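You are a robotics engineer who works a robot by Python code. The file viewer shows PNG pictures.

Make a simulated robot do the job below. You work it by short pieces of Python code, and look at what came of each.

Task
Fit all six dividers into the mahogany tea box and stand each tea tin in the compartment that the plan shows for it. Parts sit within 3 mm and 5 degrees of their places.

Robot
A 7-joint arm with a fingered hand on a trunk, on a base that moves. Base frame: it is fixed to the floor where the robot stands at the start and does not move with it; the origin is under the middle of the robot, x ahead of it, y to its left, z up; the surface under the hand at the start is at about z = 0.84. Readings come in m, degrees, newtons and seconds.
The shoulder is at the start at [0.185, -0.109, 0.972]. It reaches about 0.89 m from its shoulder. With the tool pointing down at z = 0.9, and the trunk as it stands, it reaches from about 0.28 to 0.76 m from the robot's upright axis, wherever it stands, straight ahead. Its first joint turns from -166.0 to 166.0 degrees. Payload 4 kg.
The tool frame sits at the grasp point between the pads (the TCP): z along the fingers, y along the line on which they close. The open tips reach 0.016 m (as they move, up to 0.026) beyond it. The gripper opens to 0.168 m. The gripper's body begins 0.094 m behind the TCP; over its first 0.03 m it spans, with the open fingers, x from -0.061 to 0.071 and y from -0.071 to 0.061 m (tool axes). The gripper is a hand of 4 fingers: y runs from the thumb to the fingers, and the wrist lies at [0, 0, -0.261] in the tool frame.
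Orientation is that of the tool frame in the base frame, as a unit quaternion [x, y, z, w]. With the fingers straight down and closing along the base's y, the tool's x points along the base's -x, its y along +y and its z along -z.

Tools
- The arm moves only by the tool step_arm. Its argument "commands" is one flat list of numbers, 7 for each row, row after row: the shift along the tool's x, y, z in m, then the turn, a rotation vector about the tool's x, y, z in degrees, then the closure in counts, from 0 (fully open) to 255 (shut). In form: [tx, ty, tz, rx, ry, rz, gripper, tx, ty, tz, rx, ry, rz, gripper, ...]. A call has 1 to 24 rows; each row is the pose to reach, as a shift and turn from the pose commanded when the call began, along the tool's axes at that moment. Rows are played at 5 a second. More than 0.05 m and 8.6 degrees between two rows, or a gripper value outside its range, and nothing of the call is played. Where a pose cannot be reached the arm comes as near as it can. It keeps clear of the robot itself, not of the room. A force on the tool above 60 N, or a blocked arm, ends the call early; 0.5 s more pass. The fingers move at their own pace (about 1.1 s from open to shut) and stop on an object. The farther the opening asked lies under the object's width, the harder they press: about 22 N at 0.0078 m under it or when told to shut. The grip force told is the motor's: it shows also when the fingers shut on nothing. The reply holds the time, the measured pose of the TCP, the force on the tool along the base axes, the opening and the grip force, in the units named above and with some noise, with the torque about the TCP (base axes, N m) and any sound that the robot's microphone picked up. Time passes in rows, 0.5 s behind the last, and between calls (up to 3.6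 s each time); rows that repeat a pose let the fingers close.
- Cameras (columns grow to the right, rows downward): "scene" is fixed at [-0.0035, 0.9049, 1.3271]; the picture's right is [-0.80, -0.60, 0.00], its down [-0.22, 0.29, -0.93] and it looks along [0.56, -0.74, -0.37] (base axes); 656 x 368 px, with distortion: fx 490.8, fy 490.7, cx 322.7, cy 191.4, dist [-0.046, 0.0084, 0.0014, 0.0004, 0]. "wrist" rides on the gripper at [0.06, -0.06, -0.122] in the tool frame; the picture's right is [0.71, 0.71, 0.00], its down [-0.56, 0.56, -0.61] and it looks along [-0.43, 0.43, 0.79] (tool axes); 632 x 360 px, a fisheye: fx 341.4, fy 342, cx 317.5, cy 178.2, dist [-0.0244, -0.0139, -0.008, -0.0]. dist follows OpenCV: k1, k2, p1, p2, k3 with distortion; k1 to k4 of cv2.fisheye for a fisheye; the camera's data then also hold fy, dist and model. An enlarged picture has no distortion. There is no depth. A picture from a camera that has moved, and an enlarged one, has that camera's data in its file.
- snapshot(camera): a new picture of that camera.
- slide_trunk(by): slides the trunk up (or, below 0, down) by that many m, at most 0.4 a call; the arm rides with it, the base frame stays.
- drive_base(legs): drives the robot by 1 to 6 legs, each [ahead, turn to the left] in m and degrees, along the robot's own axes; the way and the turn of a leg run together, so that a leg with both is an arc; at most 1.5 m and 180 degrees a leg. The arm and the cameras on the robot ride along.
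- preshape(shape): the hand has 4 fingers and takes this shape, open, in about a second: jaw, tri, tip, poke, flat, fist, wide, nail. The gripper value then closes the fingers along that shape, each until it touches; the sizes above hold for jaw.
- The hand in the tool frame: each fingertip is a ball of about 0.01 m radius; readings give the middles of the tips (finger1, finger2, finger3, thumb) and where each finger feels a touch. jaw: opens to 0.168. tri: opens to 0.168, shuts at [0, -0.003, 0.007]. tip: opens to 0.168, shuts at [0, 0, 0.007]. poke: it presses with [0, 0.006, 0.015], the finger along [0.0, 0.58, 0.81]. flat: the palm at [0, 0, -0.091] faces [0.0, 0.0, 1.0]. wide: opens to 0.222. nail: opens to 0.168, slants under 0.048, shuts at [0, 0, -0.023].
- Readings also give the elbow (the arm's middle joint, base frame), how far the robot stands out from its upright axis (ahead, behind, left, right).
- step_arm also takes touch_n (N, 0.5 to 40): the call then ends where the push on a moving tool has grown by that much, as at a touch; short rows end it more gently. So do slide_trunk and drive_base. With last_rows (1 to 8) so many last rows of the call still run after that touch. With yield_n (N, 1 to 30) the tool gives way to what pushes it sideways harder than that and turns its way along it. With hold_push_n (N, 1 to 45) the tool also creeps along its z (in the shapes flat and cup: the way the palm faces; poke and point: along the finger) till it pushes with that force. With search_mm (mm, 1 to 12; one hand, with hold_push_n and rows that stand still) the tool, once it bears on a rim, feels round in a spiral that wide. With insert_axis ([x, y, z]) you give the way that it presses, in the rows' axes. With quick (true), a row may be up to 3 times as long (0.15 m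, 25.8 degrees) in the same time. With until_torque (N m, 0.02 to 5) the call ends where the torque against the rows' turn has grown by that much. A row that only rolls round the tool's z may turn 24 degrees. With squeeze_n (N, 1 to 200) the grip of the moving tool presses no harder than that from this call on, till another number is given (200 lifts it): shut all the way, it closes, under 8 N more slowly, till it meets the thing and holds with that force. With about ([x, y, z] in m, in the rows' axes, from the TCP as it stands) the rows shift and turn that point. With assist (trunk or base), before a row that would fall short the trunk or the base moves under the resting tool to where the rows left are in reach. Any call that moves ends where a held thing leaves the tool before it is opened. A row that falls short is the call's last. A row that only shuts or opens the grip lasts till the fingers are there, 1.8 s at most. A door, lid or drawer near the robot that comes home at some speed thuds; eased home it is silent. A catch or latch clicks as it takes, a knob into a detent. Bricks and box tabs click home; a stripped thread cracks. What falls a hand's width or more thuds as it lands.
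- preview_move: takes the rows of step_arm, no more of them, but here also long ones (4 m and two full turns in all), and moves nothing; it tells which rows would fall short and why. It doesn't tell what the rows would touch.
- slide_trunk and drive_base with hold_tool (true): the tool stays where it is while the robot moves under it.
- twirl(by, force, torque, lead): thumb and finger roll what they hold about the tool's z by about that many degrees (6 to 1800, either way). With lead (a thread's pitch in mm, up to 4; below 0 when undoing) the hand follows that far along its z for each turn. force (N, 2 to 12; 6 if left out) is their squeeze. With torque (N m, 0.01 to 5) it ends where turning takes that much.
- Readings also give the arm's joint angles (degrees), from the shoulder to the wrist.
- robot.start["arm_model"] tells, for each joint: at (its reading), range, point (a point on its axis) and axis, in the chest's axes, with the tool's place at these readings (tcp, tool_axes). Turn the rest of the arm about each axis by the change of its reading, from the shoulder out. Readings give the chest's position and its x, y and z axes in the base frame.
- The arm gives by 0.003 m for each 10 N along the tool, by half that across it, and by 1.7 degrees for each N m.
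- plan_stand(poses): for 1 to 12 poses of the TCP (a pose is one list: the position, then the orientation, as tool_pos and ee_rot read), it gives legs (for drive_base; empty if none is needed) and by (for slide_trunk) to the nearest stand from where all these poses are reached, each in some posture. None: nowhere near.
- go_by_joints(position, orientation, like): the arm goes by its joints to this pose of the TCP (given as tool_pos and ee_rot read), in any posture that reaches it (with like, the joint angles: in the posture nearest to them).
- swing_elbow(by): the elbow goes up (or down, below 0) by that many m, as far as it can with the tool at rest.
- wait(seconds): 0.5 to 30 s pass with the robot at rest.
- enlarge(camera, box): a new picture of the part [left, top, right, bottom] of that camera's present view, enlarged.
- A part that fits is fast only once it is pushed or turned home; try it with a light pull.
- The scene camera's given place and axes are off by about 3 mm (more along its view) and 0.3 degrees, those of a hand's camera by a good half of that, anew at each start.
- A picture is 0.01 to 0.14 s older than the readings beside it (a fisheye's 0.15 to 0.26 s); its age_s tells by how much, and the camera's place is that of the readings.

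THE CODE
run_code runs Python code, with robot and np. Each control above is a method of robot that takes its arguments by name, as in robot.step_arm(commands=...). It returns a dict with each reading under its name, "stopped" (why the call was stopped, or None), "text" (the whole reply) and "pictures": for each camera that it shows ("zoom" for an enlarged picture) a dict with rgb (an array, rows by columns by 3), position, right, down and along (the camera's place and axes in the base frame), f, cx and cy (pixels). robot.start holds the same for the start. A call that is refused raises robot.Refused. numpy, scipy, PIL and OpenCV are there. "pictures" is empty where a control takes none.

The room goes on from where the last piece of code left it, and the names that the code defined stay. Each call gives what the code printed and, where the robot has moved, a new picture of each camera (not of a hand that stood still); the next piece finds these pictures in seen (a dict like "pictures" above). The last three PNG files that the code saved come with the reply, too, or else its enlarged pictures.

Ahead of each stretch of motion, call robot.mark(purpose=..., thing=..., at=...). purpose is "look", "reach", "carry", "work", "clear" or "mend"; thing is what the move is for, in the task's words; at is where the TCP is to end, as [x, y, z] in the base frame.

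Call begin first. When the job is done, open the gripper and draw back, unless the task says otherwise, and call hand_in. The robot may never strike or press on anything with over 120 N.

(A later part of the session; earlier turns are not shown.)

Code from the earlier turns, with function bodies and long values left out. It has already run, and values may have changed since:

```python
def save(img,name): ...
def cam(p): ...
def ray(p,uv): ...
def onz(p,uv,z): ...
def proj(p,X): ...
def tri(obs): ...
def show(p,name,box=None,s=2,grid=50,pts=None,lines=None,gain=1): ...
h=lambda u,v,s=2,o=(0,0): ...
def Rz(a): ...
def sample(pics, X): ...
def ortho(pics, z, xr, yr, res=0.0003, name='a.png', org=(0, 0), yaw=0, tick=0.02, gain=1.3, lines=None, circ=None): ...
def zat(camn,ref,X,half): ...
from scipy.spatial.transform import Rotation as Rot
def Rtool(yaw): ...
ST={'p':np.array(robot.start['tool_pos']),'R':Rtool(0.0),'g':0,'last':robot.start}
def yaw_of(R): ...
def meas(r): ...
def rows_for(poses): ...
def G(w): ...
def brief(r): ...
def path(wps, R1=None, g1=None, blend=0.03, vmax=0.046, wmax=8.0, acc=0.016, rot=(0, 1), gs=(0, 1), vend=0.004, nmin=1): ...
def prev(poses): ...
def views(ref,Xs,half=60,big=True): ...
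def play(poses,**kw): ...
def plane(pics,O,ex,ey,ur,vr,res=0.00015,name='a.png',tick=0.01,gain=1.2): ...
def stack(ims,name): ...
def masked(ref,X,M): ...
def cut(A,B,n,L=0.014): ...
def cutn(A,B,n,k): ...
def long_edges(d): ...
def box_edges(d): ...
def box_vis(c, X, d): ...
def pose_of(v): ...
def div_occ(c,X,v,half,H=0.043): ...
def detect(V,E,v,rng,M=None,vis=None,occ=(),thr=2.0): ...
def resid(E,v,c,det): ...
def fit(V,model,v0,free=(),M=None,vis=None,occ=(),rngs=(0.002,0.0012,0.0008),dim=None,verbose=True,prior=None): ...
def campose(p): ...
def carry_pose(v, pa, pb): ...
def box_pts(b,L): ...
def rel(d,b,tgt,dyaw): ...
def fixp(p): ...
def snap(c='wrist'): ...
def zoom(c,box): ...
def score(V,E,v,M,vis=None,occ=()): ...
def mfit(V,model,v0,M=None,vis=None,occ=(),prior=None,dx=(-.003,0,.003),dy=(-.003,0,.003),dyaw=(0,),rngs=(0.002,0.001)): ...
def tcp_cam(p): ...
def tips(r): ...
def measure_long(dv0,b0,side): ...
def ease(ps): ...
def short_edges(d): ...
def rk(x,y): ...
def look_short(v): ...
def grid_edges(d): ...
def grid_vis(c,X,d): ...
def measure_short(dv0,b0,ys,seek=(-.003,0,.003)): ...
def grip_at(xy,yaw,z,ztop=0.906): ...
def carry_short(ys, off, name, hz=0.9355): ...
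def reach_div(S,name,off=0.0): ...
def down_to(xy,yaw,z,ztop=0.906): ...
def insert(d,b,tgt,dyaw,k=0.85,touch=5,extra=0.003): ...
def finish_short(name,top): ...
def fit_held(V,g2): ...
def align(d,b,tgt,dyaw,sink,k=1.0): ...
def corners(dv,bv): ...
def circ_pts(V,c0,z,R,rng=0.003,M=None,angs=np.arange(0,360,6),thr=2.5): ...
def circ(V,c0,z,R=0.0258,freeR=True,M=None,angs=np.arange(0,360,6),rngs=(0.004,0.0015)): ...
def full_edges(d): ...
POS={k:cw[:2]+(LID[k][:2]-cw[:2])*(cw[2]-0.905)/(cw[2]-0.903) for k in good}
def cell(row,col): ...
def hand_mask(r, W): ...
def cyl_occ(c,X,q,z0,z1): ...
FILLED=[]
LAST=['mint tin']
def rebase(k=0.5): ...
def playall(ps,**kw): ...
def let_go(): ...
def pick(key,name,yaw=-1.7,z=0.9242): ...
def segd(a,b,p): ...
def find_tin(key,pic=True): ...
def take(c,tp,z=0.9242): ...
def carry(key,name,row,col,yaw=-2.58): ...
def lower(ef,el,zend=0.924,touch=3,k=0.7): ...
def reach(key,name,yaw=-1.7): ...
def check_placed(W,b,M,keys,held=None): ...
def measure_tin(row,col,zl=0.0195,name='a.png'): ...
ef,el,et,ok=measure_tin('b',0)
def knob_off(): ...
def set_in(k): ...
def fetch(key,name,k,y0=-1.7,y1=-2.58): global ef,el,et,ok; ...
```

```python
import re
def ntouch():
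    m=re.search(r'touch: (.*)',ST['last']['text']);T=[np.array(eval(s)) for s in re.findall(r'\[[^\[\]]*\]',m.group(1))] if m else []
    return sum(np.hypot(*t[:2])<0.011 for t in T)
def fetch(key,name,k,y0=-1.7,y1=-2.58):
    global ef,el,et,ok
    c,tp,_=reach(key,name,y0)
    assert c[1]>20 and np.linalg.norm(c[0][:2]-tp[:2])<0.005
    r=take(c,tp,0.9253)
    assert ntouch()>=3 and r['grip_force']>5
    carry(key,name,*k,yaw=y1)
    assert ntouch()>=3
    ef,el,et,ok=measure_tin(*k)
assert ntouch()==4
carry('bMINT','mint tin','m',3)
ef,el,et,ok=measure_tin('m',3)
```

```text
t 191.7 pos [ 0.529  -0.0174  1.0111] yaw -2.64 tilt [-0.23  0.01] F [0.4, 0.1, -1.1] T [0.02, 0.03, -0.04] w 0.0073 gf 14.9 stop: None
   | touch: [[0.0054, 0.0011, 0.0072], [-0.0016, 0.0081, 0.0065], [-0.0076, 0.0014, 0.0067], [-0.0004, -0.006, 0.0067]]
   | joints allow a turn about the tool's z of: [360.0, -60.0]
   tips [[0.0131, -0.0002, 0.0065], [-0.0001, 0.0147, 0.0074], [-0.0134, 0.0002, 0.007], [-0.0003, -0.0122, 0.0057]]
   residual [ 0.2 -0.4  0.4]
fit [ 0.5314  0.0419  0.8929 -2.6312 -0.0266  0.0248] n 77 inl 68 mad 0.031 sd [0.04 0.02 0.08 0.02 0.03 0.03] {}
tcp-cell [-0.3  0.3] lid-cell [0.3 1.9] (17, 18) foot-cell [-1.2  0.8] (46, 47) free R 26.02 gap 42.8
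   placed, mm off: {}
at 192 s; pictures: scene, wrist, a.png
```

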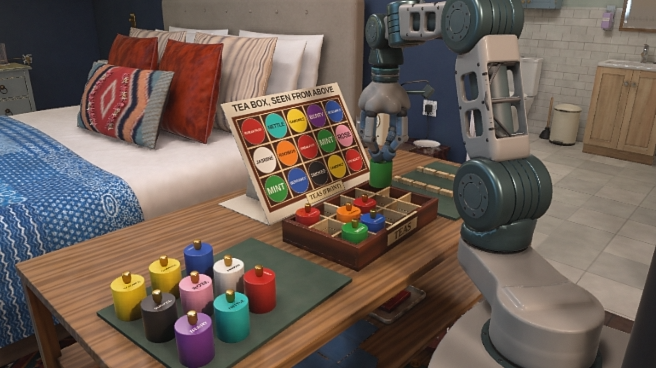

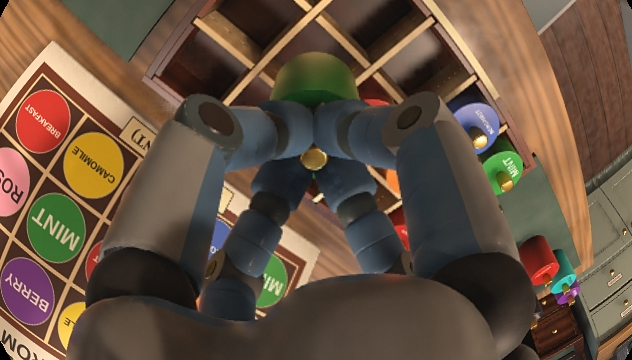

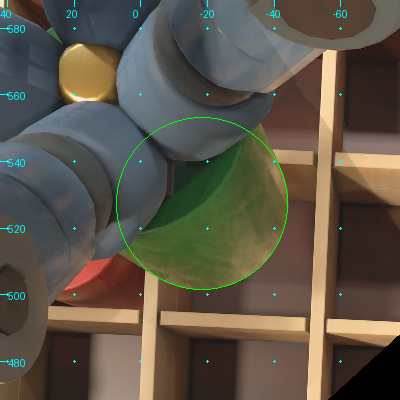

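```python
set_in(('m',3))
prev([((*POS['fBREAKFAST'],0.957),Rtool(45),ST['g']),((*POS['fBREAKFAST'],0.925),Rtool(92.6),ST['g']),((*cell('f',4),1.01),Rtool(-2.6),ST['g'])])
fetch('fBREAKFAST','breakfast tin',('f',4),y0=92.6)
```

```text
lean mm [0.9 0.6]
t 196.0 pos [ 0.528  -0.0182  0.9278] yaw -2.64 tilt [-0.23  0.01] F [-0.7, 0.7, 1.6] T [-0.01, -0.03, 0.0] w 0.0064 gf 14.7 stop: stopped in row 18: the force on the tool changed by as much as was asked; the commanded pose now lies on the row's line, as far along as the tool got
   | touch: [[0.0069, 0.0014, 0.0053], [-0.0008, 0.0086, 0.0068], [-0.0082, 0.0005, 0.0071], [-0.0012, -0.006, 0.0073]]
   | joints allow a turn about the tool's z of: [310.0, -60.0]
   | stopped in row 18: the force on the tool changed by as much as was asked; the commanded pose now lies on the row's line, as far along as the tool got
   set at [ 0.5296 -0.0189  0.9278]
t 197.1 pos [ 0.5282 -0.0182  0.9275] yaw -2.64 tilt [-0.23  0.01] F [0.5, -0.4, -0.2] T [-0.05, -0.01, -0.01] w 0.0276 gf 0.0 stop: None
   | mean force: [-0.06, -0.4, 0.84]
   | joints allow a turn about the tool's z of: [310.0, -60.0]
3 every row is in reach
fingertips at the last pose, as now bent (base frame): [[0.441, -0.074, 1.003], [0.466, -0.052, 1.002], [0.487, -0.077, 1.002], [0.463, -0.099, 1.002]]
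t 201.2 pos [0.502  0.4114 0.9559] yaw 92.59 tilt [-0.08 -0.08] F [0.6, 0.1, -0.1] T [-0.01, 0.0, 0.0] w 0.0266 gf 0.0 stop: None
   | joints allow a turn about the tool's z of: [350.0, -20.0]
   residual [ 0.5 -0.4 -0.8]
   lid (array([0.5025, 0.4108, 0.0257]), 30, 46) vs [0.5017 0.4122] lid-tcp [ 0.  -1.2]
t 202.2 pos [0.5042 0.411  0.9258] yaw 92.43 tilt [-0.08 -0.08] F [0.4, 0.0, -0.7] T [0.02, -0.04, -0.02] w 0.0266 gf 0.1 stop: None
   | joints allow a turn about the tool's z of: [350.0, -20.0]
t 203.5 pos [0.5042 0.4111 0.926 ] yaw 92.43 tilt [-0.08 -0.08] F [-0.6, 0.2, 0.3] T [-0.01, 0.04, -0.02] w 0.0072 gf 10.1 stop: None
   | mean force: [0.01, 0.2, 0.51]
   | touch: [[0.0071, 0.002, 0.0055], [0.0003, 0.0075, 0.0068], [-0.0072, 0.0009, 0.0075], [-0.0001, -0.0059, 0.0078]]
   | joints allow a turn about the tool's z of: [350.0, -20.0]
   tips [[0.0147, -0.0008, 0.0061], [0.0, 0.0151, 0.0068], [-0.014, -0.0001, 0.0071], [-0.0003, -0.0123, 0.0078]]
t 207.6 pos [ 0.4642 -0.0756  1.01  ] yaw -2.75 tilt [0.   0.11] F [0.0, 0.7, -0.3] T [-0.01, -0.01, 0.0] w 0.007 gf 15.0 stop: None
   | touch: [[0.0062, 0.0005, 0.0065], [-0.0007, 0.0078, 0.0072], [-0.0075, 0.0009, 0.0071], [0.0, -0.0045, 0.0064]]
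   | joints allow a turn about the tool's z of: [320.0, -50.0]
   tips [[0.0132, -0.0001, 0.0062], [0.0, 0.0151, 0.0068], [-0.014, -0.0001, 0.0071], [-0.0003, -0.0123, 0.0078]]
   residual [-0.8 -0.2 -0.1]
fit [ 0.5305  0.0409  0.8925 -2.5643 -0.0085  0.0035] n 41 inl 39 mad 0.015 sd [0.08 0.06 0.18 0.03 0.03 0.03] {}
tcp-cell [-0.4  1.7] lid-cell [-0.7  3.8] (17, 18) foot-cell [-2.6  2.5] (47, 47) free R 26.00 gap 43.3
   placed, mm off: {}
at 208 s; pictures: scene, wrist, a.png
```

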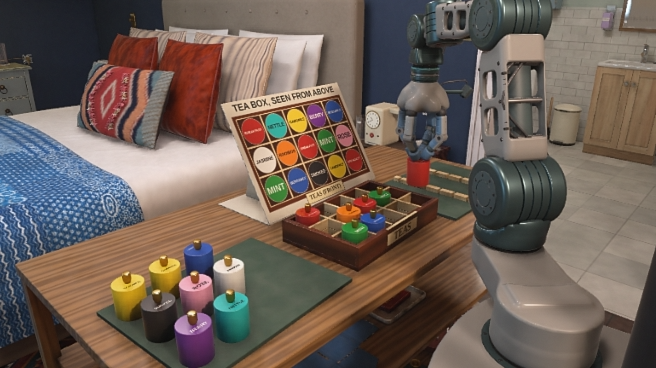

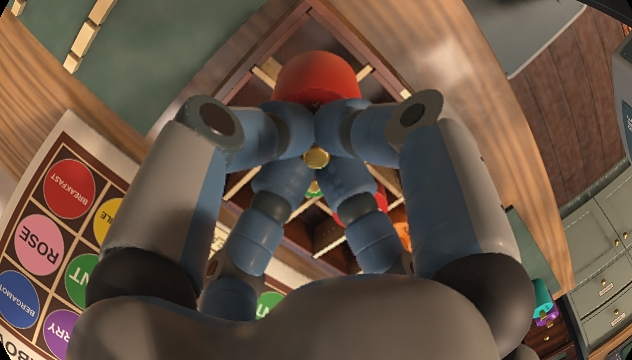

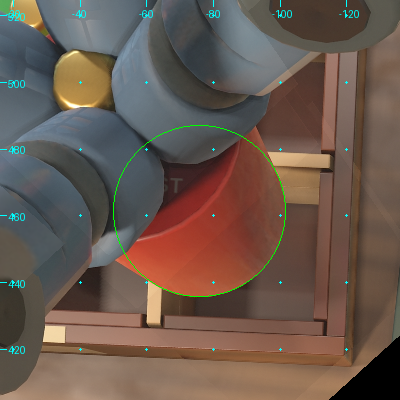

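```python
BOX=np.array([0.5309,0.0429,0.892,-2.58,0,0])
r=robot.wait(seconds=0.5);ST['last']=r;brief(r);rebase()
ef,el,et,ok=measure_tin('f',4)
```

```text
t 208.1 pos [ 0.4644 -0.0753  1.01  ] yaw -2.75 tilt [-0.11  0.12] F [0.1, 0.0, -0.7] T [0.02, -0.02, 0.02] w 0.007 gf 14.7 stop: None
   | mean force: [-0.04, -0.18, -0.72]
   | touch: [[0.0069, 0.001, 0.0062], [0.0002, 0.0086, 0.0069], [-0.0073, 0.0007, 0.0082], [-0.0003, -0.0052, 0.007]]
   residual [-0.2  0.3 -0. ]
fit [ 0.5308  0.0427  0.8919 -2.5397 -0.0169  0.0109] n 39 inl 36 mad 0.025 sd [0.09 0.07 0.19 0.04 0.03 0.03] {}
tcp-cell [-0.4  0.2] lid-cell [-0.8  2.3] (17, 18) foot-cell [-2.6  1. ] (47, 47) free R 26.02 gap 43.9
   placed, mm off: {}
at 208 s; pictures: scene, wrist, a.png
```

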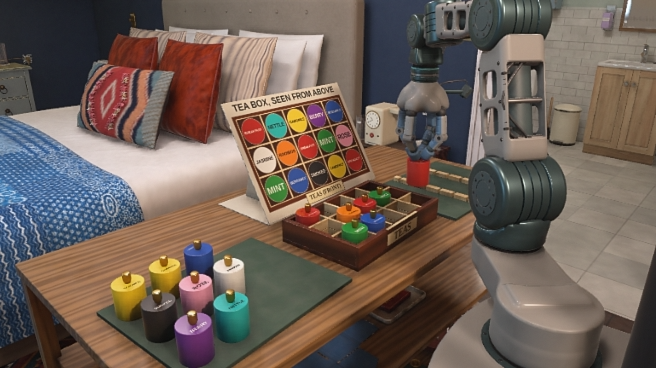

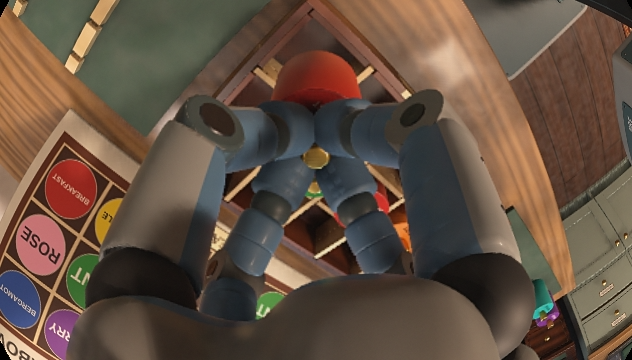

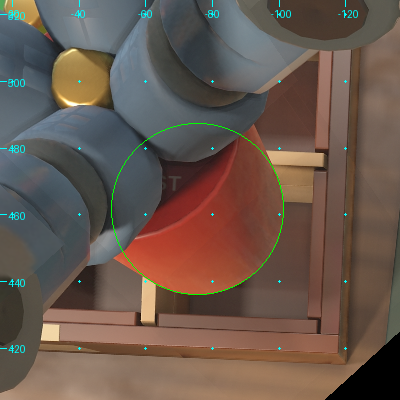

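```python
def fetch(key,name,k,y0=-1.7,y1=-2.58):
    global ef,el,et,ok
    c,tp,_=reach(key,name,y0)
    assert c[1]>20 and np.linalg.norm(c[0][:2]-tp[:2])<0.005
    c[0][:2]=0.5*c[0][:2]+0.5*POS[key] if np.linalg.norm(c[0][:2]-POS[key])<0.003 else c[0][:2]
    r=take(c,tp,0.9253)
    assert ntouch()>=3 and r['grip_force']>5
    carry(key,name,*k,yaw=y1)
    assert ntouch()>=3
    ef,el,et,ok=measure_tin(*k)
    if ok[2]>0.0016:
        r=robot.wait(seconds=0.5);ST['last']=r;ef,el,et,ok=measure_tin(*k)
    d=0.4*((tcp_cam(snap())[0][:2]-cell(*k))-et);ef=ef+d;et=et+d;print('   foot',(ef*1e3).round(1))
set_in(('f',4))
fetch('mJASMINE','jasmine tin',('m',0))
```

```text
lean mm [2.4 0.4]
t 212.4 pos [ 0.4647 -0.0768  0.928 ] yaw -2.51 tilt [ 0.31 -1.73] F [-0.2, -0.4, -1.2] T [0.01, -0.01, -0.02] w 0.0062 gf 14.9 stop: stopped in row 18: the force on the tool changed by as much as was asked; the commanded pose now lies on the row's line, as far along as the tool got
   | touch: [[0.006, 0.0011, 0.0058], [0.0006, 0.0085, 0.0066], [-0.0073, 0.0009, 0.0067], [0.0005, -0.0049, 0.0065]]
   | joints allow a turn about the tool's z of: [310.0, -50.0]
   | stopped in row 18: the force on the tool changed by as much as was asked; the commanded pose now lies on the row's line, as far along as the tool got
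   set at [ 0.4646 -0.0775  0.928 ]
t 213.6 pos [ 0.4647 -0.0769  0.9278] yaw -2.51 tilt [ 0.31 -1.73] F [-0.5, 0.0, 0.5] T [0.01, 0.04, 0.01] w 0.0284 gf 0.1 stop: None
   | mean force: [0.12, 0.18, 0.48]
   | joints allow a turn about the tool's z of: [310.0, -50.0]
t 217.3 pos [0.5684 0.4197 0.9565] yaw -1.83 tilt [-0.23  0.  ] F [0.9, 0.5, 1.1] T [-0.02, -0.01, -0.01] w 0.0276 gf 0.2 stop: None
   | joints allow a turn about the tool's z of: [250.0, -110.0]
   residual [ 1.  -1.  -0.9]
   lid (array([0.5677, 0.4184, 0.0257]), 39, 45) vs [0.5675 0.4195] lid-tcp [-0.9  1.1]
t 218.4 pos [0.5663 0.4212 0.9232] yaw -1.83 tilt [-0.11  0.  ] F [0.8, 0.4, 0.7] T [0.01, 0.02, 0.01] w 0.0276 gf 0.1 stop: None
   | joints allow a turn about the tool's z of: [250.0, -110.0]
t 219.6 pos [0.5665 0.4213 0.923 ] yaw -1.83 tilt [-0.11  0.  ] F [0.7, -0.6, -0.6] T [0.03, 0.02, 0.03] w 0.0092 gf 10.3 stop: None
   | mean force: [-0.02, 0.07, 0.28]
   | touch: [[0.0052, -0.0001, 0.0058], [-0.0009, 0.0075, 0.0065], [-0.0081, -0.0009, 0.0067], [-0.0012, -0.0065, 0.0069]]
   | joints allow a turn about the tool's z of: [250.0, -110.0]
   tips [[0.0115, -0.0003, 0.0063], [-0.0005, 0.0135, 0.0056], [-0.015, -0.0002, 0.007], [-0.0001, -0.0139, 0.0058]]
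t 222.7 pos [0.5366 0.1651 1.0116] yaw -2.86 tilt [0.01 0.23] F [-0.1, -0.4, -0.5] T [0.02, 0.02, -0.01] w 0.0096 gf 15.4 stop: None
   | touch: [[0.0048, 0.0005, 0.0061], [-0.0005, 0.0073, 0.0064], [-0.0091, -0.0002, 0.0069], [-0.0012, -0.0075, 0.006]]
   | joints allow a turn about the tool's z of: [290.0, -80.0]
   tips [[0.0115, -0.0003, 0.0063], [-0.0005, 0.0135, 0.0056], [-0.015, -0.0002, 0.007], [-0.0001, -0.0139, 0.0058]]
   residual [-0.5 -0.1  0.4]
fit [ 0.5304  0.0423  0.8915 -2.6199  0.0036  0.0218] n 55 inl 50 mad 0.016 sd [0.06 0.04 0.1  0.02 0.03 0.03] {}
tcp-cell [-0.9  0.1] lid-cell [1. 1.] (16, 16) foot-cell [-1.4  0.5] (44, 47) free R 26.30 gap 43.7
   placed, mm off: {('f', 0): (array([ 0.1, -0.6]), 56), ('m', 1): (array([-0.9, -0.4]), 72)}
   foot [-1.6  0.3]
at 223 s; pictures: scene, wrist, a.png
```

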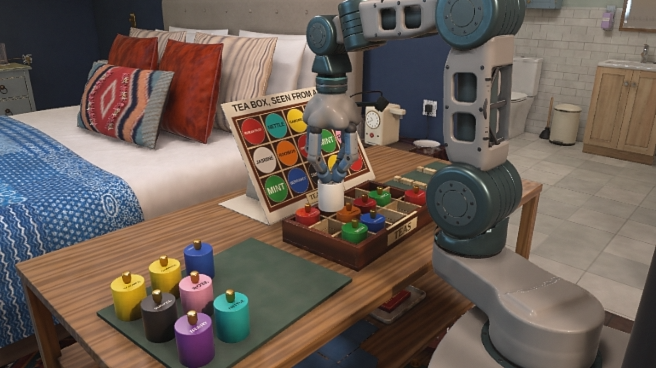

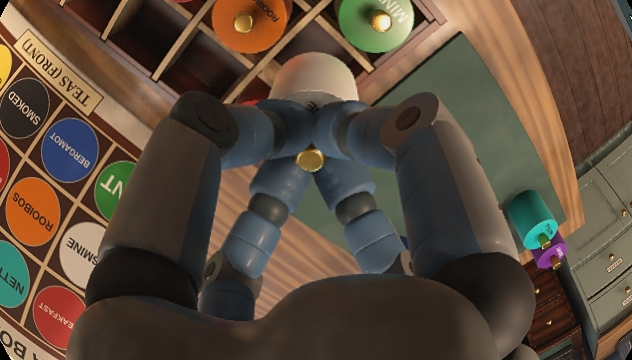

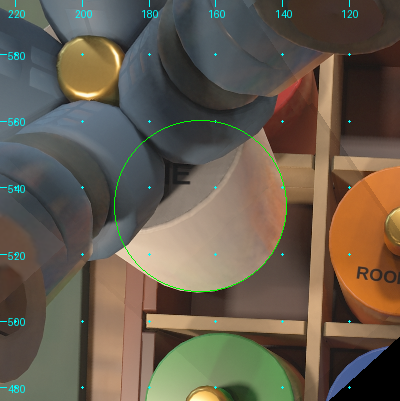

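```python
def turn(y): return abs((y-yaw_of(ST['R'])+180)%360-180)
def reach(key,name,yaw=-1.7):
    q=POS[key];p0=ST['p'].copy();rot=(.03,.997) if turn(yaw)>120 else (.12,.97)
    robot.mark(purpose='reach',thing=name,at=[q[0],q[1],0.9255])
    r=playall(ease(path([(p0[0],p0[1],0.972),(q[0],q[1],0.957)],Rtool(yaw),blend=0.022,rot=rot,wmax=8.45,acc=0.012,vmax=0.042)))
    assert not r['stopped'];rebase()
    return find_tin(key)
def carry(key,name,row,col,yaw=-2.58):
    q=cell(row,col);p0=ST['p'].copy();del POS[key];LAST[0]=name;rot=(.015,.997) if turn(yaw)>120 else (.2,.97)
    robot.mark(purpose='carry',thing=name,at=[q[0],q[1],0.928])
    r=playall(ease(path([(p0[0],p0[1],1.02),(q[0],q[1],1.011)],Rtool(yaw),blend=0.026,rot=rot,acc=0.012,wmax=8.45,vmax=0.042)));tips(r)
    assert not r['stopped'];rebase()
set_in(('m',0))
b=POS['bBERGAMOT']
prev([((*b,0.957),Rtool(-90),ST['g']),((*b,0.925),Rtool(-176.2),ST['g']),((*b,1.02),Rtool(-150),ST['g']),((*cell('b',4),1.01),Rtool(-2.6),ST['g'])])
fetch('bBERGAMOT','bergamot tin',('b',4),y0=-176.2)
```

```text
lean mm [ 2.1 -0.9]
t 227.1 pos [0.5359 0.1637 0.926 ] yaw -2.75 tilt [-0.49 -1.25] F [0.6, -0.3, 1.3] T [-0.01, 0.01, 0.01] w 0.0095 gf 15.6 stop: stopped in row 18: the force on the tool changed by as much as was asked; the commanded pose now lies on the row's line, as far along as the tool got
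   | touch: [[0.0047, -0.0001, 0.0065], [-0.0011, 0.0073, 0.0071], [-0.0083, -0.0005, 0.0063], [-0.0003, -0.0067, 0.006]]
   | joints allow a turn about the tool's z of: [290.0, -80.0]
   | stopped in row 18: the force on the tool changed by as much as was asked; the commanded pose now lies on the row's line, as far along as the tool got
   set at [0.5357 0.165  0.926 ]
t 228.3 pos [0.5359 0.1637 0.9258] yaw -2.75 tilt [-0.49 -1.25] F [-0.3, -1.0, 0.5] T [0.01, -0.01, 0.01] w 0.0306 gf 9.9 stop: None
   | mean force: [-0.24, -0.13, 0.98]
   | joints allow a turn about the tool's z of: [290.0, -80.0]
4 every row is in reach
fingertips at the last pose, as now bent (base frame): [[0.56, -0.08, 1.004], [0.587, -0.055, 1.004], [0.608, -0.082, 1.003], [0.585, -0.104, 1.004]]
t 229.1 pos [0.5355 0.1667 0.9359] yaw -3.44 tilt [-0.5  -1.25] F [-0.5, 1.0, -0.1] T [-0.02, 0.05, 0.04] w 0.0265 gf 2.4 stop: None
   | touch: [[0.009, -0.0007, 0.0028], [0.0007, 0.0058, 0.0025], [-0.0054, -0.0011, 0.0037], -]
   | joints allow a turn about the tool's z of: [290.0, -80.0]
t 229.8 pos [0.5358 0.1664 0.9379] yaw -3.90 tilt [-0.51 -1.36] F [-0.8, -1.0, 0.0] T [0.01, 0.01, -0.03] w 0.0266 gf 0.1 stop: stopped in row 2: the held thing left the tool; the commanded pose is now the measured one
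   | joints allow a turn about the tool's z of: [290.0, -80.0]
   | stopped in row 2: the held thing left the tool; the commanded pose is now the measured one
Traceback (most recent call last):
  File "code79", line 17, in <module>
    fetch('bBERGAMOT','bergamot tin',('b',4),y0=-176.2)
    ~~~~~^^^^^^^^^^^^^^^^^^^^^^^^^^^^^^^^^^^^^^^^^^^^^^
  File "code78", line 4, in fetch
    c,tp,_=reach(key,name,y0)
           ~~~~~^^^^^^^^^^^^^
  File "code79", line 7, in reach
    assert not r['stopped'];rebase()
           ^^^^^^^^^^^^^^^^
AssertionError
at 230 s; pictures: scene, wrist
```

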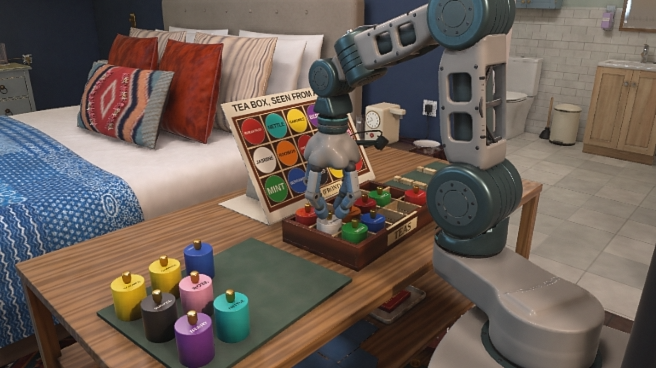

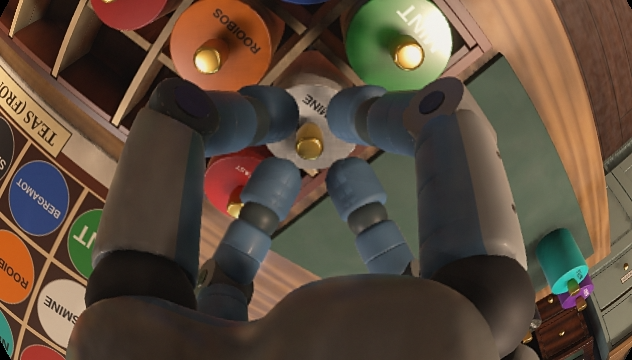

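```python
W=snap();tp,Rt=tcp_cam(W);M=hand_mask(ST['last'],W);q=cell('m',0)
V=views(W,[np.r_[q,0.906]]+[np.r_[q+d,0.892] for d in([.05,-.05],[-.05,.04],[-.04,-.04],[.03,-.1],[.07,.05])],60)
print(circ(V,q,0.9065,R=0.0257,freeR=False,M=M,angs=np.arange(0,360,4)),q)
check_placed(W,BOX,M,FILLED)
ortho(V,0.9065,(q[0]-.09,q[0]+.07),(q[1]-.1,q[1]+.05),res=0.00025,circ=[(*cell(*k),0.0257) for k in FILLED])
zs=zoom('scene',[285,180,405,255]);show(zs,'b.png',s=1.5,grid=0,gain=1.2)
```

```text
(array([0.5391, 0.1658, 0.0257]), 21, 37) [0.5364 0.1648]
   placed, mm off: {('f', 0): (array([ 0.5, -1.6]), 44), ('m', 1): (array([ 0.1, -2.3]), 47)}
at 230 s; pictures: a.png, b.png
```

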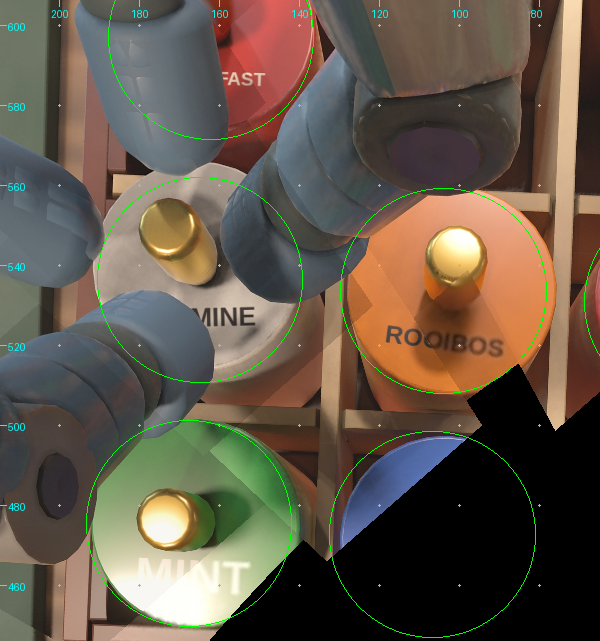

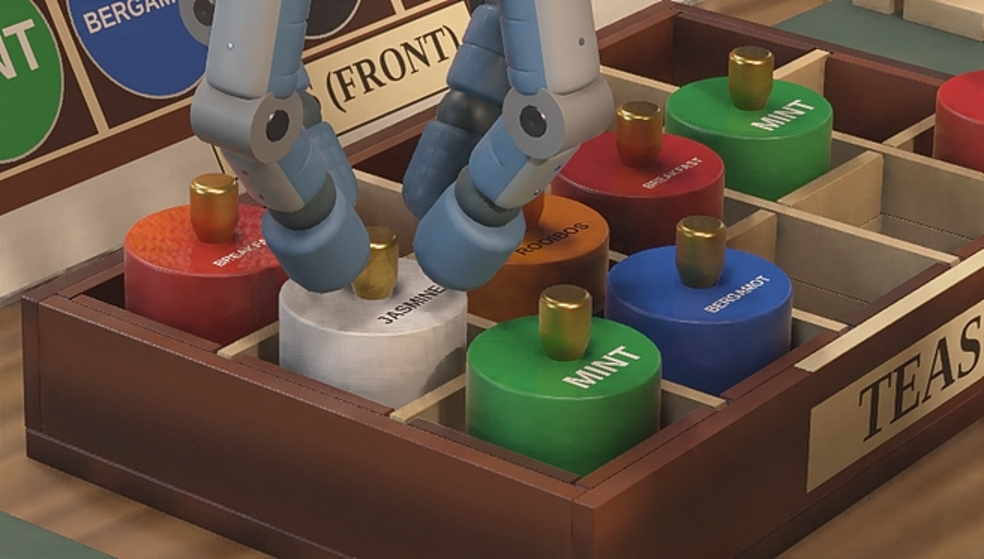

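```python
ST['p']=(tp+np.array(ST['last']['tool_pos']))/2;ST['R']=Rt@Rot.from_rotvec(Rot.from_matrix(Rt.T@meas(ST['last'])[1]).as_rotvec()/2).as_matrix()
u,s_,vt=np.linalg.svd(ST['R']);ST['R']=u@vt
def let_go():
    robot.mark(purpose='clear',thing=LAST[0],at=list(ST['p']+[0,0,0.04]))
    r=play([(ST['p'],ST['R'],G(0.020)),(ST['p']+[0,0,0.003],ST['R'],G(0.031))]);tips(r)
    assert r['grip_force']<3 and ntouch()==0
c,tp,_=reach('bBERGAMOT','bergamot tin',-176.2)
```

```text
t 234.9 pos [0.6556 0.4144 0.955 ] yaw -176.10 tilt [-0.12  0.23] F [0.7, 0.5, 0.4] T [-0.02, 0.03, 0.03] w 0.0266 gf 0.0 stop: None
   | joints allow a turn about the tool's z of: [80.0, -280.0]
   residual [ 0.1  0.3 -1.4]
   lid (array([0.656 , 0.4096, 0.0257]), 28, 44) vs [0.6557 0.4129] lid-tcp [ 0.1 -2.3]
at 235 s; pictures: scene, wrist, a.png
```

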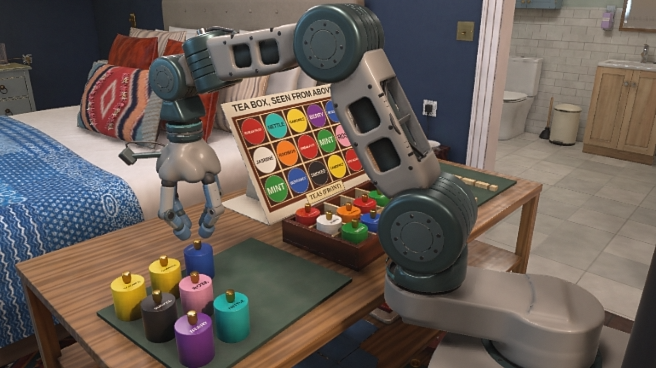

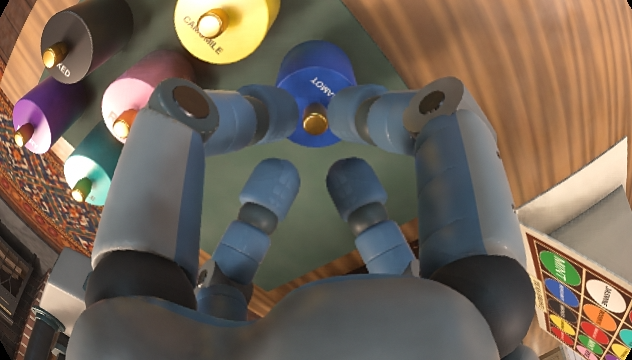

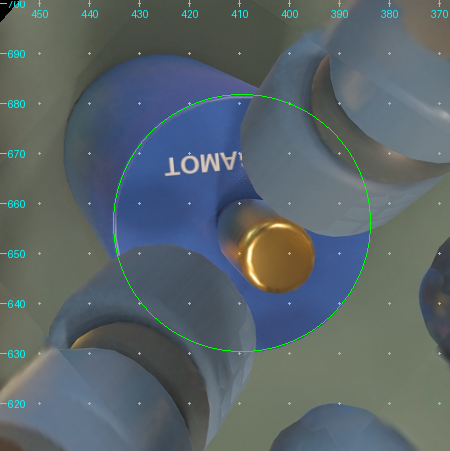

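```python
def finish_fetch(key,name,k,c,tp,y1=-2.58):
    global ef,el,et,ok
    r=take(c,tp,0.9253)
    assert ntouch()>=3 and r['grip_force']>5
    carry(key,name,*k,yaw=y1)
    assert ntouch()>=3
    ef,el,et,ok=measure_tin(*k)
    if ok[2]>0.0016:
        r=robot.wait(seconds=0.5);ST['last']=r;ef,el,et,ok=measure_tin(*k)
    d=0.4*((tcp_cam(snap())[0][:2]-cell(*k))-et);ef=ef+d;et=et+d;print('   foot',(ef*1e3).round(1))
def fetch(key,name,k,y0=-1.7,y1=-2.58):
    c,tp,_=reach(key,name,y0)
    assert c[1]>20 and np.linalg.norm(c[0][:2]-tp[:2])<0.005
    c[0][:2]=0.5*c[0][:2]+0.5*POS[key] if np.linalg.norm(c[0][:2]-POS[key])<0.003 else c[0][:2]
    finish_fetch(key,name,k,c,tp,y1)
c[0][1]+=0.0008
finish_fetch('bBERGAMOT','bergamot tin',('b',4),c,tp)
```

```text
t 236.0 pos [0.6558 0.413  0.9243] yaw -176.10 tilt [-0.12  0.23] F [0.1, 0.0, -1.2] T [-0.01, -0.03, -0.01] w 0.0266 gf 0.1 stop: None
   | joints allow a turn about the tool's z of: [80.0, -280.0]
t 237.5 pos [0.6559 0.4134 0.9242] yaw -176.10 tilt [-0.12  0.23] F [-0.4, -0.1, 0.6] T [0.02, 0.02, -0.03] w 0.0103 gf 10.2 stop: None
   | mean force: [0.13, 0.28, 0.22]
   | touch: [[0.0071, -0.0003, 0.0076], [0.0002, 0.0068, 0.0058], [-0.0076, 0.0012, 0.0063], [-0.0001, -0.0056, 0.0058]]
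   | joints allow a turn about the tool's z of: [80.0, -280.0]
   tips [[0.0134, -0.0003, 0.0074], [0.0001, 0.014, 0.0049], [-0.0139, 0.0001, 0.0058], [0.0, -0.0127, 0.0055]]
t 238.4 pos [0.6558 0.4124 0.9591] yaw -170.94 tilt [-0.11 -0.01] F [-0.8, 0.2, -1.0] T [-0.01, 0.0, -0.01] w 0.0103 gf 14.9 stop: None
   | touch: [[0.0072, 0.0, 0.0066], [0.0, 0.007, 0.0056], [-0.0068, 0.0018, 0.0048], [-0.0005, -0.0062, 0.0058]]
   | joints allow a turn about the tool's z of: [90.0, -280.0]
t 243.5 pos [ 0.5876 -0.0823  1.0097] yaw -2.52 tilt [ 0.23 -0.01] F [-0.2, -1.0, -1.1] T [0.01, 0.01, -0.01] w 0.0105 gf 15.4 stop: None
   | touch: [[0.0071, 0.0, 0.0064], [-0.0002, 0.0075, 0.0056], [-0.0071, 0.0014, 0.0064], [-0.0001, -0.0057, 0.0056]]
   | joints allow a turn about the tool's z of: [330.0, -90.0]
   tips [[0.0131, -0.0005, 0.0061], [0.0001, 0.014, 0.0049], [-0.0123, 0.0004, 0.006], [0.0, -0.0127, 0.0055]]
   residual [ 1.2 -0.7 -0.6]
fit [ 0.5314  0.0416  0.892  -2.4922 -0.0141 -0.0139] n 73 inl 75 mad 0.009 sd [0.05 0.05 0.14 0.02 0.03 0.03] {}
tcp-cell [0.5 0.3] lid-cell [0.9 2. ] (15, 16) foot-cell [0.5 1.3] (47, 47) free R 26.22 gap 43.0
   placed, mm off: {('f', 0): (array([-0.7,  1.9]), 63), ('f', 1): (array([-2.2,  1. ]), 64), ('m', 3): (array([0.6, 1.7]), 48), ('m', 0): (array([2. , 3.5]), 33)}
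   foot [0.8 0.8]
at 243 s; pictures: scene, wrist, a.png
```

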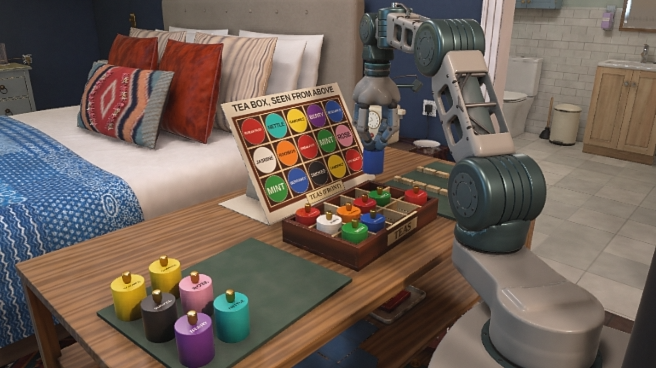

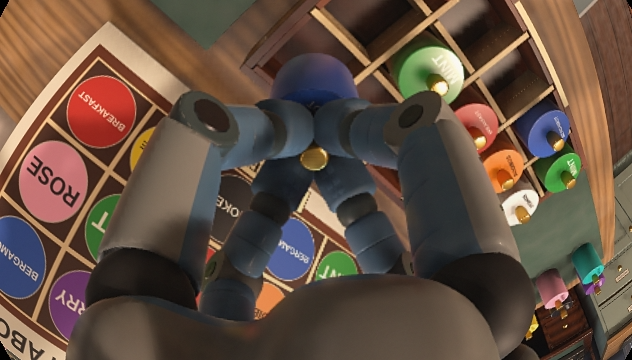

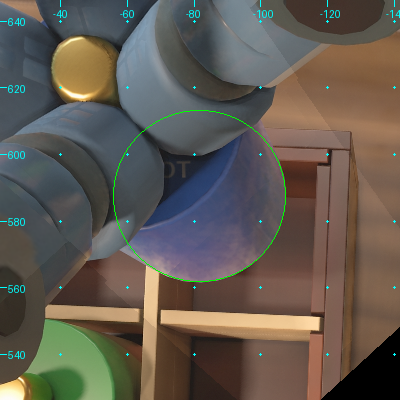

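```python
set_in(('b',4))
fetch('fNETTLE','nettle tin',('b',1))
```

```text
lean mm [-0.6 -0.5]
t 247.8 pos [ 0.5866 -0.0816  0.9245] yaw -2.52 tilt [0.23 0.11] F [0.1, 0.0, 0.8] T [-0.02, 0.0, 0.0] w 0.0103 gf 15.0 stop: stopped in row 18: the force on the tool changed by as much as was asked; the commanded pose now lies on the row's line, as far along as the tool got
   | touch: [[0.007, -0.0008, 0.0074], [0.0001, 0.0069, 0.0066], [-0.0066, -0.0002, 0.0061], [-0.0012, -0.0063, 0.0069]]
   | joints allow a turn about the tool's z of: [360.0, -50.0]
   | stopped in row 18: the force on the tool changed by as much as was asked; the commanded pose now lies on the row's line, as far along as the tool got
   set at [ 0.586  -0.0831  0.9245]
t 249.3 pos [ 0.5862 -0.083   0.9285] yaw -2.52 tilt [ 0.23 -0.01] F [0.4, 0.5, -0.1] T [0.01, 0.0, 0.02] w 0.0338 gf 0.0 stop: None
   | joints allow a turn about the tool's z of: [360.0, -50.0]
   tips [[0.0263, -0.0003, 0.0061], [-0.0005, 0.0238, 0.0062], [-0.0239, -0.0004, 0.0065], [0.0, -0.0253, 0.0063]]
t 253.6 pos [0.484  0.4943 0.9572] yaw -1.60 tilt [-0.   -0.11] F [-0.6, -0.3, -0.1] T [0.03, 0.01, -0.01] w 0.0323 gf 0.0 stop: None
   | joints allow a turn about the tool's z of: [240.0, -130.0]
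   residual [0.4 1.  0.6]
   lid (array([0.4864, 0.4905, 0.0257]), 27, 47) vs [0.4841 0.4924] lid-tcp [ 1.3 -2. ]
t 254.7 pos [0.4835 0.4912 0.9267] yaw -1.60 tilt [-0.   -0.11] F [0.9, 0.7, 0.0] T [-0.02, -0.01, -0.01] w 0.0323 gf 0.0 stop: None
   | joints allow a turn about the tool's z of: [240.0, -130.0]
t 256.2 pos [0.4836 0.4914 0.9268] yaw -1.60 tilt [-0.   -0.11] F [0.6, -0.2, 0.3] T [-0.01, -0.01, -0.01] w 0.0105 gf 10.8 stop: None
   | mean force: [0.21, -0.06, 0.19]
   | touch: [[0.0063, 0.001, 0.0067], [-0.0013, 0.0068, 0.0059], [-0.0077, 0.0007, 0.0074], [-0.0015, -0.0074, 0.0059]]
   | joints allow a turn about the tool's z of: [240.0, -130.0]
   tips [[0.0134, -0.0001, 0.0063], [-0.0003, 0.0135, 0.0059], [-0.0149, -0.0001, 0.0066], [0.0007, -0.0138, 0.0057]]
t 259.8 pos [0.5933 0.1012 1.0101] yaw -2.52 tilt [0.23 0.11] F [0.0, -0.6, -1.3] T [0.03, 0.01, 0.0] w 0.0112 gf 15.5 stop: None
   | touch: [[0.0064, -0.0002, 0.0068], [-0.0012, 0.007, 0.0065], [-0.0084, -0.0004, 0.0054], [-0.0013, -0.0068, 0.006]]
   | joints allow a turn about the tool's z of: [290.0, -70.0]
   tips [[0.0121, -0.0005, 0.0059], [-0.0003, 0.013, 0.0055], [-0.0135, 0.0008, 0.0061], [-0.0001, -0.0134, 0.0063]]
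   residual [-1.2 -0.3 -0.3]
fit [ 0.531   0.0417  0.8905 -2.6213  0.0124  0.2447] n 50 inl 54 mad 0.041 sd [0.05 0.04 0.15 0.03 0.03 0.03] {}
tcp-cell [-1.3  0.5] lid-cell [-0.6  0.6] (17, 18) foot-cell [-2.7 -0.2] (47, 47) free R 26.04 gap 45.1
   placed, mm off: {('f', 0): (array([-1. ,  0.8]), 48), ('m', 1): (array([-1.1,  0. ]), 61), ('m', 0): (array([1.8, 2.1]), 49)}
   foot [-2.6 -0.7]
at 260 s; pictures: scene, wrist, a.png
```

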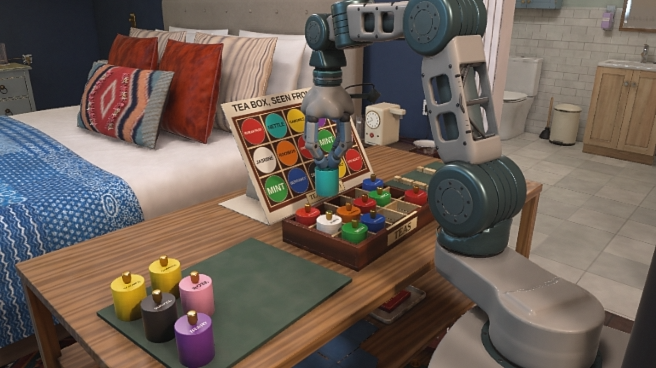

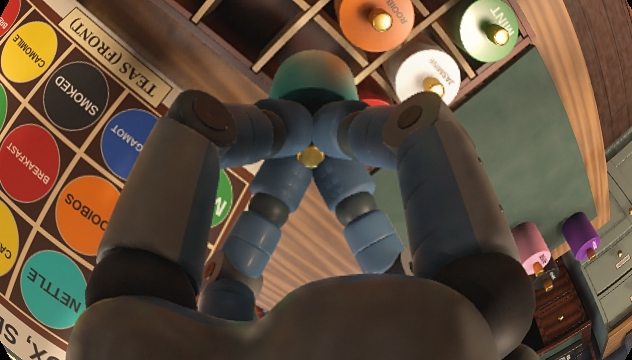

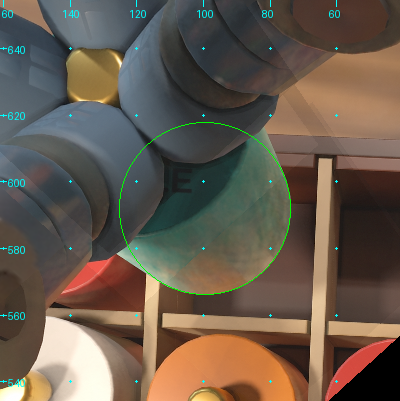

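```python
ZL=0.0167
ef=ef+0.0003
set_in(('b',1))
fetch('mROSE','rose tin',('m',4))
```

```text
lean mm [ 1.6 -0.1]
t 264.1 pos [0.5953 0.1022 0.9274] yaw -2.52 tilt [ 0.23 -0.01] F [-1.0, -0.3, 0.8] T [0.01, -0.01, -0.02] w 0.0111 gf 14.6 stop: stopped in row 18: the force on the tool changed by as much as was asked; the commanded pose now lies on the row's line, as far along as the tool got
   | touch: [[0.0058, 0.0, 0.006], [-0.0016, 0.007, 0.0055], [-0.0079, 0.0, 0.0061], [-0.001, -0.0068, 0.0061]]
   | joints allow a turn about the tool's z of: [290.0, -70.0]
   | stopped in row 18: the force on the tool changed by as much as was asked; the commanded pose now lies on the row's line, as far along as the tool got
   set at [0.5961 0.1011 0.9274]
t 265.6 pos [0.5951 0.1028 0.9297] yaw -2.52 tilt [ 0.11 -0.  ] F [-0.3, -0.2, 1.1] T [-0.03, -0.01, -0.01] w 0.0332 gf 0.0 stop: None
   | joints allow a turn about the tool's z of: [290.0, -70.0]
   tips [[0.0256, -0.0002, 0.0051], [-0.0004, 0.025, 0.0047], [-0.0254, 0.0001, 0.0065], [0.0003, -0.0257, 0.0064]]
t 268.9 pos [0.5686 0.4913 0.9567] yaw -1.83 tilt [ 0.11 -0.  ] F [-0.3, 0.5, -0.4] T [0.01, 0.01, -0.01] w 0.0307 gf 0.1 stop: None
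   | joints allow a turn about the tool's z of: [250.0, -120.0]
   residual [-1.3  1.   0.3]
   lid (array([0.5693, 0.488 , 0.0257]), 26, 48) vs [0.5695 0.4897] lid-tcp [ 1.4 -2. ]
t 270.2 pos [0.5709 0.49   0.9259] yaw -1.83 tilt [ 0.23 -0.  ] F [-0.5, 0.4, -1.1] T [-0.02, -0.02, 0.01] w 0.0307 gf 0.0 stop: None
   | joints allow a turn about the tool's z of: [250.0, -120.0]
t 271.9 pos [0.5711 0.4898 0.9258] yaw -1.83 tilt [ 0.23 -0.  ] F [0.2, -0.3, -0.3] T [0.0, -0.03, 0.0] w 0.0105 gf 14.8 stop: None
   | mean force: [0.2, -0.06, 0.27]
   | touch: [[0.0075, 0.0011, 0.0061], [0.0011, 0.0078, 0.006], [-0.0049, 0.0012, 0.0062], [0.0018, -0.0057, 0.0068]]
   | joints allow a turn about the tool's z of: [250.0, -120.0]
   tips [[0.0146, -0.0005, 0.0062], [0.0004, 0.0145, 0.0061], [-0.0124, -0.0001, 0.0065], [-0.0002, -0.0115, 0.0064]]
t 276.3 pos [ 0.5272 -0.08    1.0112] yaw -2.18 tilt [ 0.11 -0.12] F [0.5, 0.6, -0.9] T [0.02, 0.01, -0.05] w 0.0109 gf 15.5 stop: None
   | touch: [[0.0084, 0.0006, 0.0059], [0.0002, 0.0087, 0.0063], [-0.0057, 0.0013, 0.0048], [0.0006, -0.0059, 0.0063]]
   | joints allow a turn about the tool's z of: [360.0, -50.0]
   tips [[0.0141, 0.0002, 0.0059], [0.0004, 0.0145, 0.0061], [-0.0124, -0.0001, 0.0065], [-0.0002, -0.0115, 0.0064]]
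   residual [ 2.1 -0.5  0.6]
fit [ 0.532   0.0421  0.8921 -2.4552  0.0156  0.0121] n 58 inl 57 mad 0.015 sd [0.06 0.05 0.15 0.02 0.04 0.03] {}
tcp-cell [0.9 0.8] lid-cell [0.1 3. ] (14, 19) foot-cell [0.1 0.8] (46, 47) free R 26.16 gap 43.9
   placed, mm off: {('f', 4): (array([-0.6,  0.8]), 54)}
fit [ 0.5313  0.0423  0.8922 -2.4396  0.0151  0.0013] n 58 inl 55 mad 0.017 sd [0.06 0.04 0.11 0.02 0.04 0.03] {}
tcp-cell [ 1.5 -0.4] lid-cell [0.7 1.7] (14, 19) foot-cell [ 0.7 -0.7] (46, 47) free R 26.18 gap 43.7
   placed, mm off: {('f', 4): (array([-0.6,  0.8]), 53)}
   foot [ 1.  -0.9]
at 277 s; pictures: scene, wrist, a.png
```

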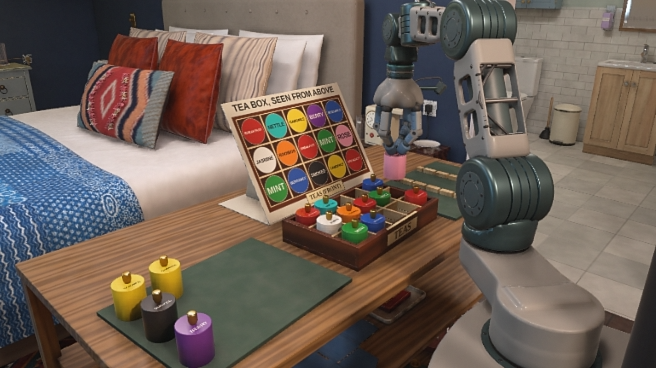

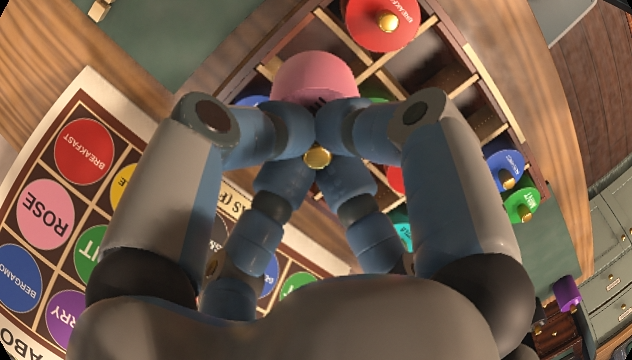

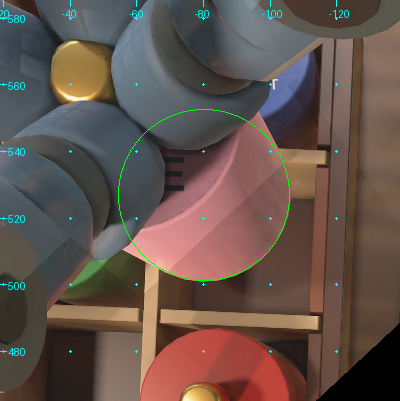

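```python
ST['R']=Rz(0.2)@ST['R']
set_in(('m',4))
fetch('bCAMOMILE1','camomile tin',('b',2))
```

```text
lean mm [-0.2  1.6]
t 281.1 pos [ 0.5259 -0.0794  0.9269] yaw -2.18 tilt [-0.   -0.23] F [0.6, -0.4, 1.4] T [-0.04, -0.02, 0.03] w 0.01 gf 15.1 stop: stopped in row 18: the force on the tool changed by as much as was asked; the commanded pose now lies on the row's line, as far along as the tool got
   | touch: [[0.0083, 0.0013, 0.0052], [0.0009, 0.0078, 0.0056], [-0.0062, 0.0005, 0.0064], [0.0006, -0.0063, 0.0059]]
   | joints allow a turn about the tool's z of: [310.0, -50.0]
   | stopped in row 18: the force on the tool changed by as much as was asked; the commanded pose now lies on the row's line, as far along as the tool got
   set at [ 0.5252 -0.0785  0.9269]
t 282.6 pos [ 0.5263 -0.0789  0.9302] yaw -2.18 tilt [-0.   -0.23] F [0.2, 1.0, -0.3] T [0.01, 0.0, -0.01] w 0.0314 gf 0.0 stop: None
   | joints allow a turn about the tool's z of: [310.0, -50.0]
   tips [[0.0244, -0.0008, 0.0069], [-0.0002, 0.0241, 0.0069], [-0.0243, -0.0001, 0.0059], [0.0001, -0.0255, 0.0062]]
t 287.0 pos [0.6551 0.4873 0.9577] yaw -1.83 tilt [0. 0.] F [0.2, 0.8, 0.5] T [-0.01, -0.01, 0.02] w 0.03 gf 0.0 stop: None
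   | joints allow a turn about the tool's z of: [250.0, -110.0]
   residual [ 0.4 -0.   0.4]
   lid (array([0.6548, 0.4863, 0.0257]), 29, 47) vs [0.6546 0.4871] lid-tcp [-0.3 -0.5]
t 288.1 pos [0.6546 0.4881 0.924 ] yaw -1.83 tilt [0. 0.] F [0.9, -0.1, -1.2] T [0.05, -0.02, -0.02] w 0.03 gf 0.0 stop: None
   | joints allow a turn about the tool's z of: [250.0, -110.0]
t 289.4 pos [0.6543 0.4881 0.9242] yaw -1.72 tilt [0. 0.] F [0.2, 0.0, -0.2] T [0.02, -0.01, -0.02] w 0.0088 gf 12.9 stop: None
   | mean force: [-0.11, -0.03, 0.21]
   | touch: [[0.007, 0.0002, 0.0074], [-0.0004, 0.0077, 0.0067], [-0.007, 0.0009, 0.0064], [0.0002, -0.0056, 0.0075]]
   | joints allow a turn about the tool's z of: [250.0, -110.0]
   tips [[0.0135, 0.0003, 0.0063], [0.0005, 0.0148, 0.007], [-0.0136, 0.0001, 0.0074], [0.0009, -0.0124, 0.0068]]
t 293.5 pos [0.5938 0.0411 1.0101] yaw -2.29 tilt [ 0.11 -0.12] F [0.0, 1.0, -1.4] T [0.01, 0.04, 0.03] w 0.0074 gf 14.9 stop: None
   | touch: [[0.0071, 0.0018, 0.0053], [-0.0001, 0.008, 0.0065], [-0.0076, 0.0011, 0.0064], [-0.0007, -0.0057, 0.0081]]
   | joints allow a turn about the tool's z of: [360.0, -70.0]
   tips [[0.0125, 0.0001, 0.0059], [0.0001, 0.0142, 0.0072], [-0.0133, -0.0003, 0.0059], [-0.0002, -0.0119, 0.0069]]
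   residual [ 1.1  0.7 -0.5]
fit [ 0.5307  0.0435  0.8916 -2.599   0.0117  0.0019] n 52 inl 51 mad 0.022 sd [0.04 0.05 0.15 0.02 0.03 0.03] {}
tcp-cell [ 0.4 -0.1] lid-cell [0.4 1.8] (15, 18) foot-cell [0.3 1.6] (47, 47) free R 26.01 gap 43.2
   placed, mm off: {('f', 0): (array([-0.2, -1.8]), 57), ('m', 1): (array([-0.6, -0.2]), 46), ('f', 1): (array([-2.5, -1.2]), 36), ('m', 2): (array([ 0.3, -1.2]), 44)}
   foot [0.2 1.8]
at 294 s; pictures: scene, wrist, a.png
```

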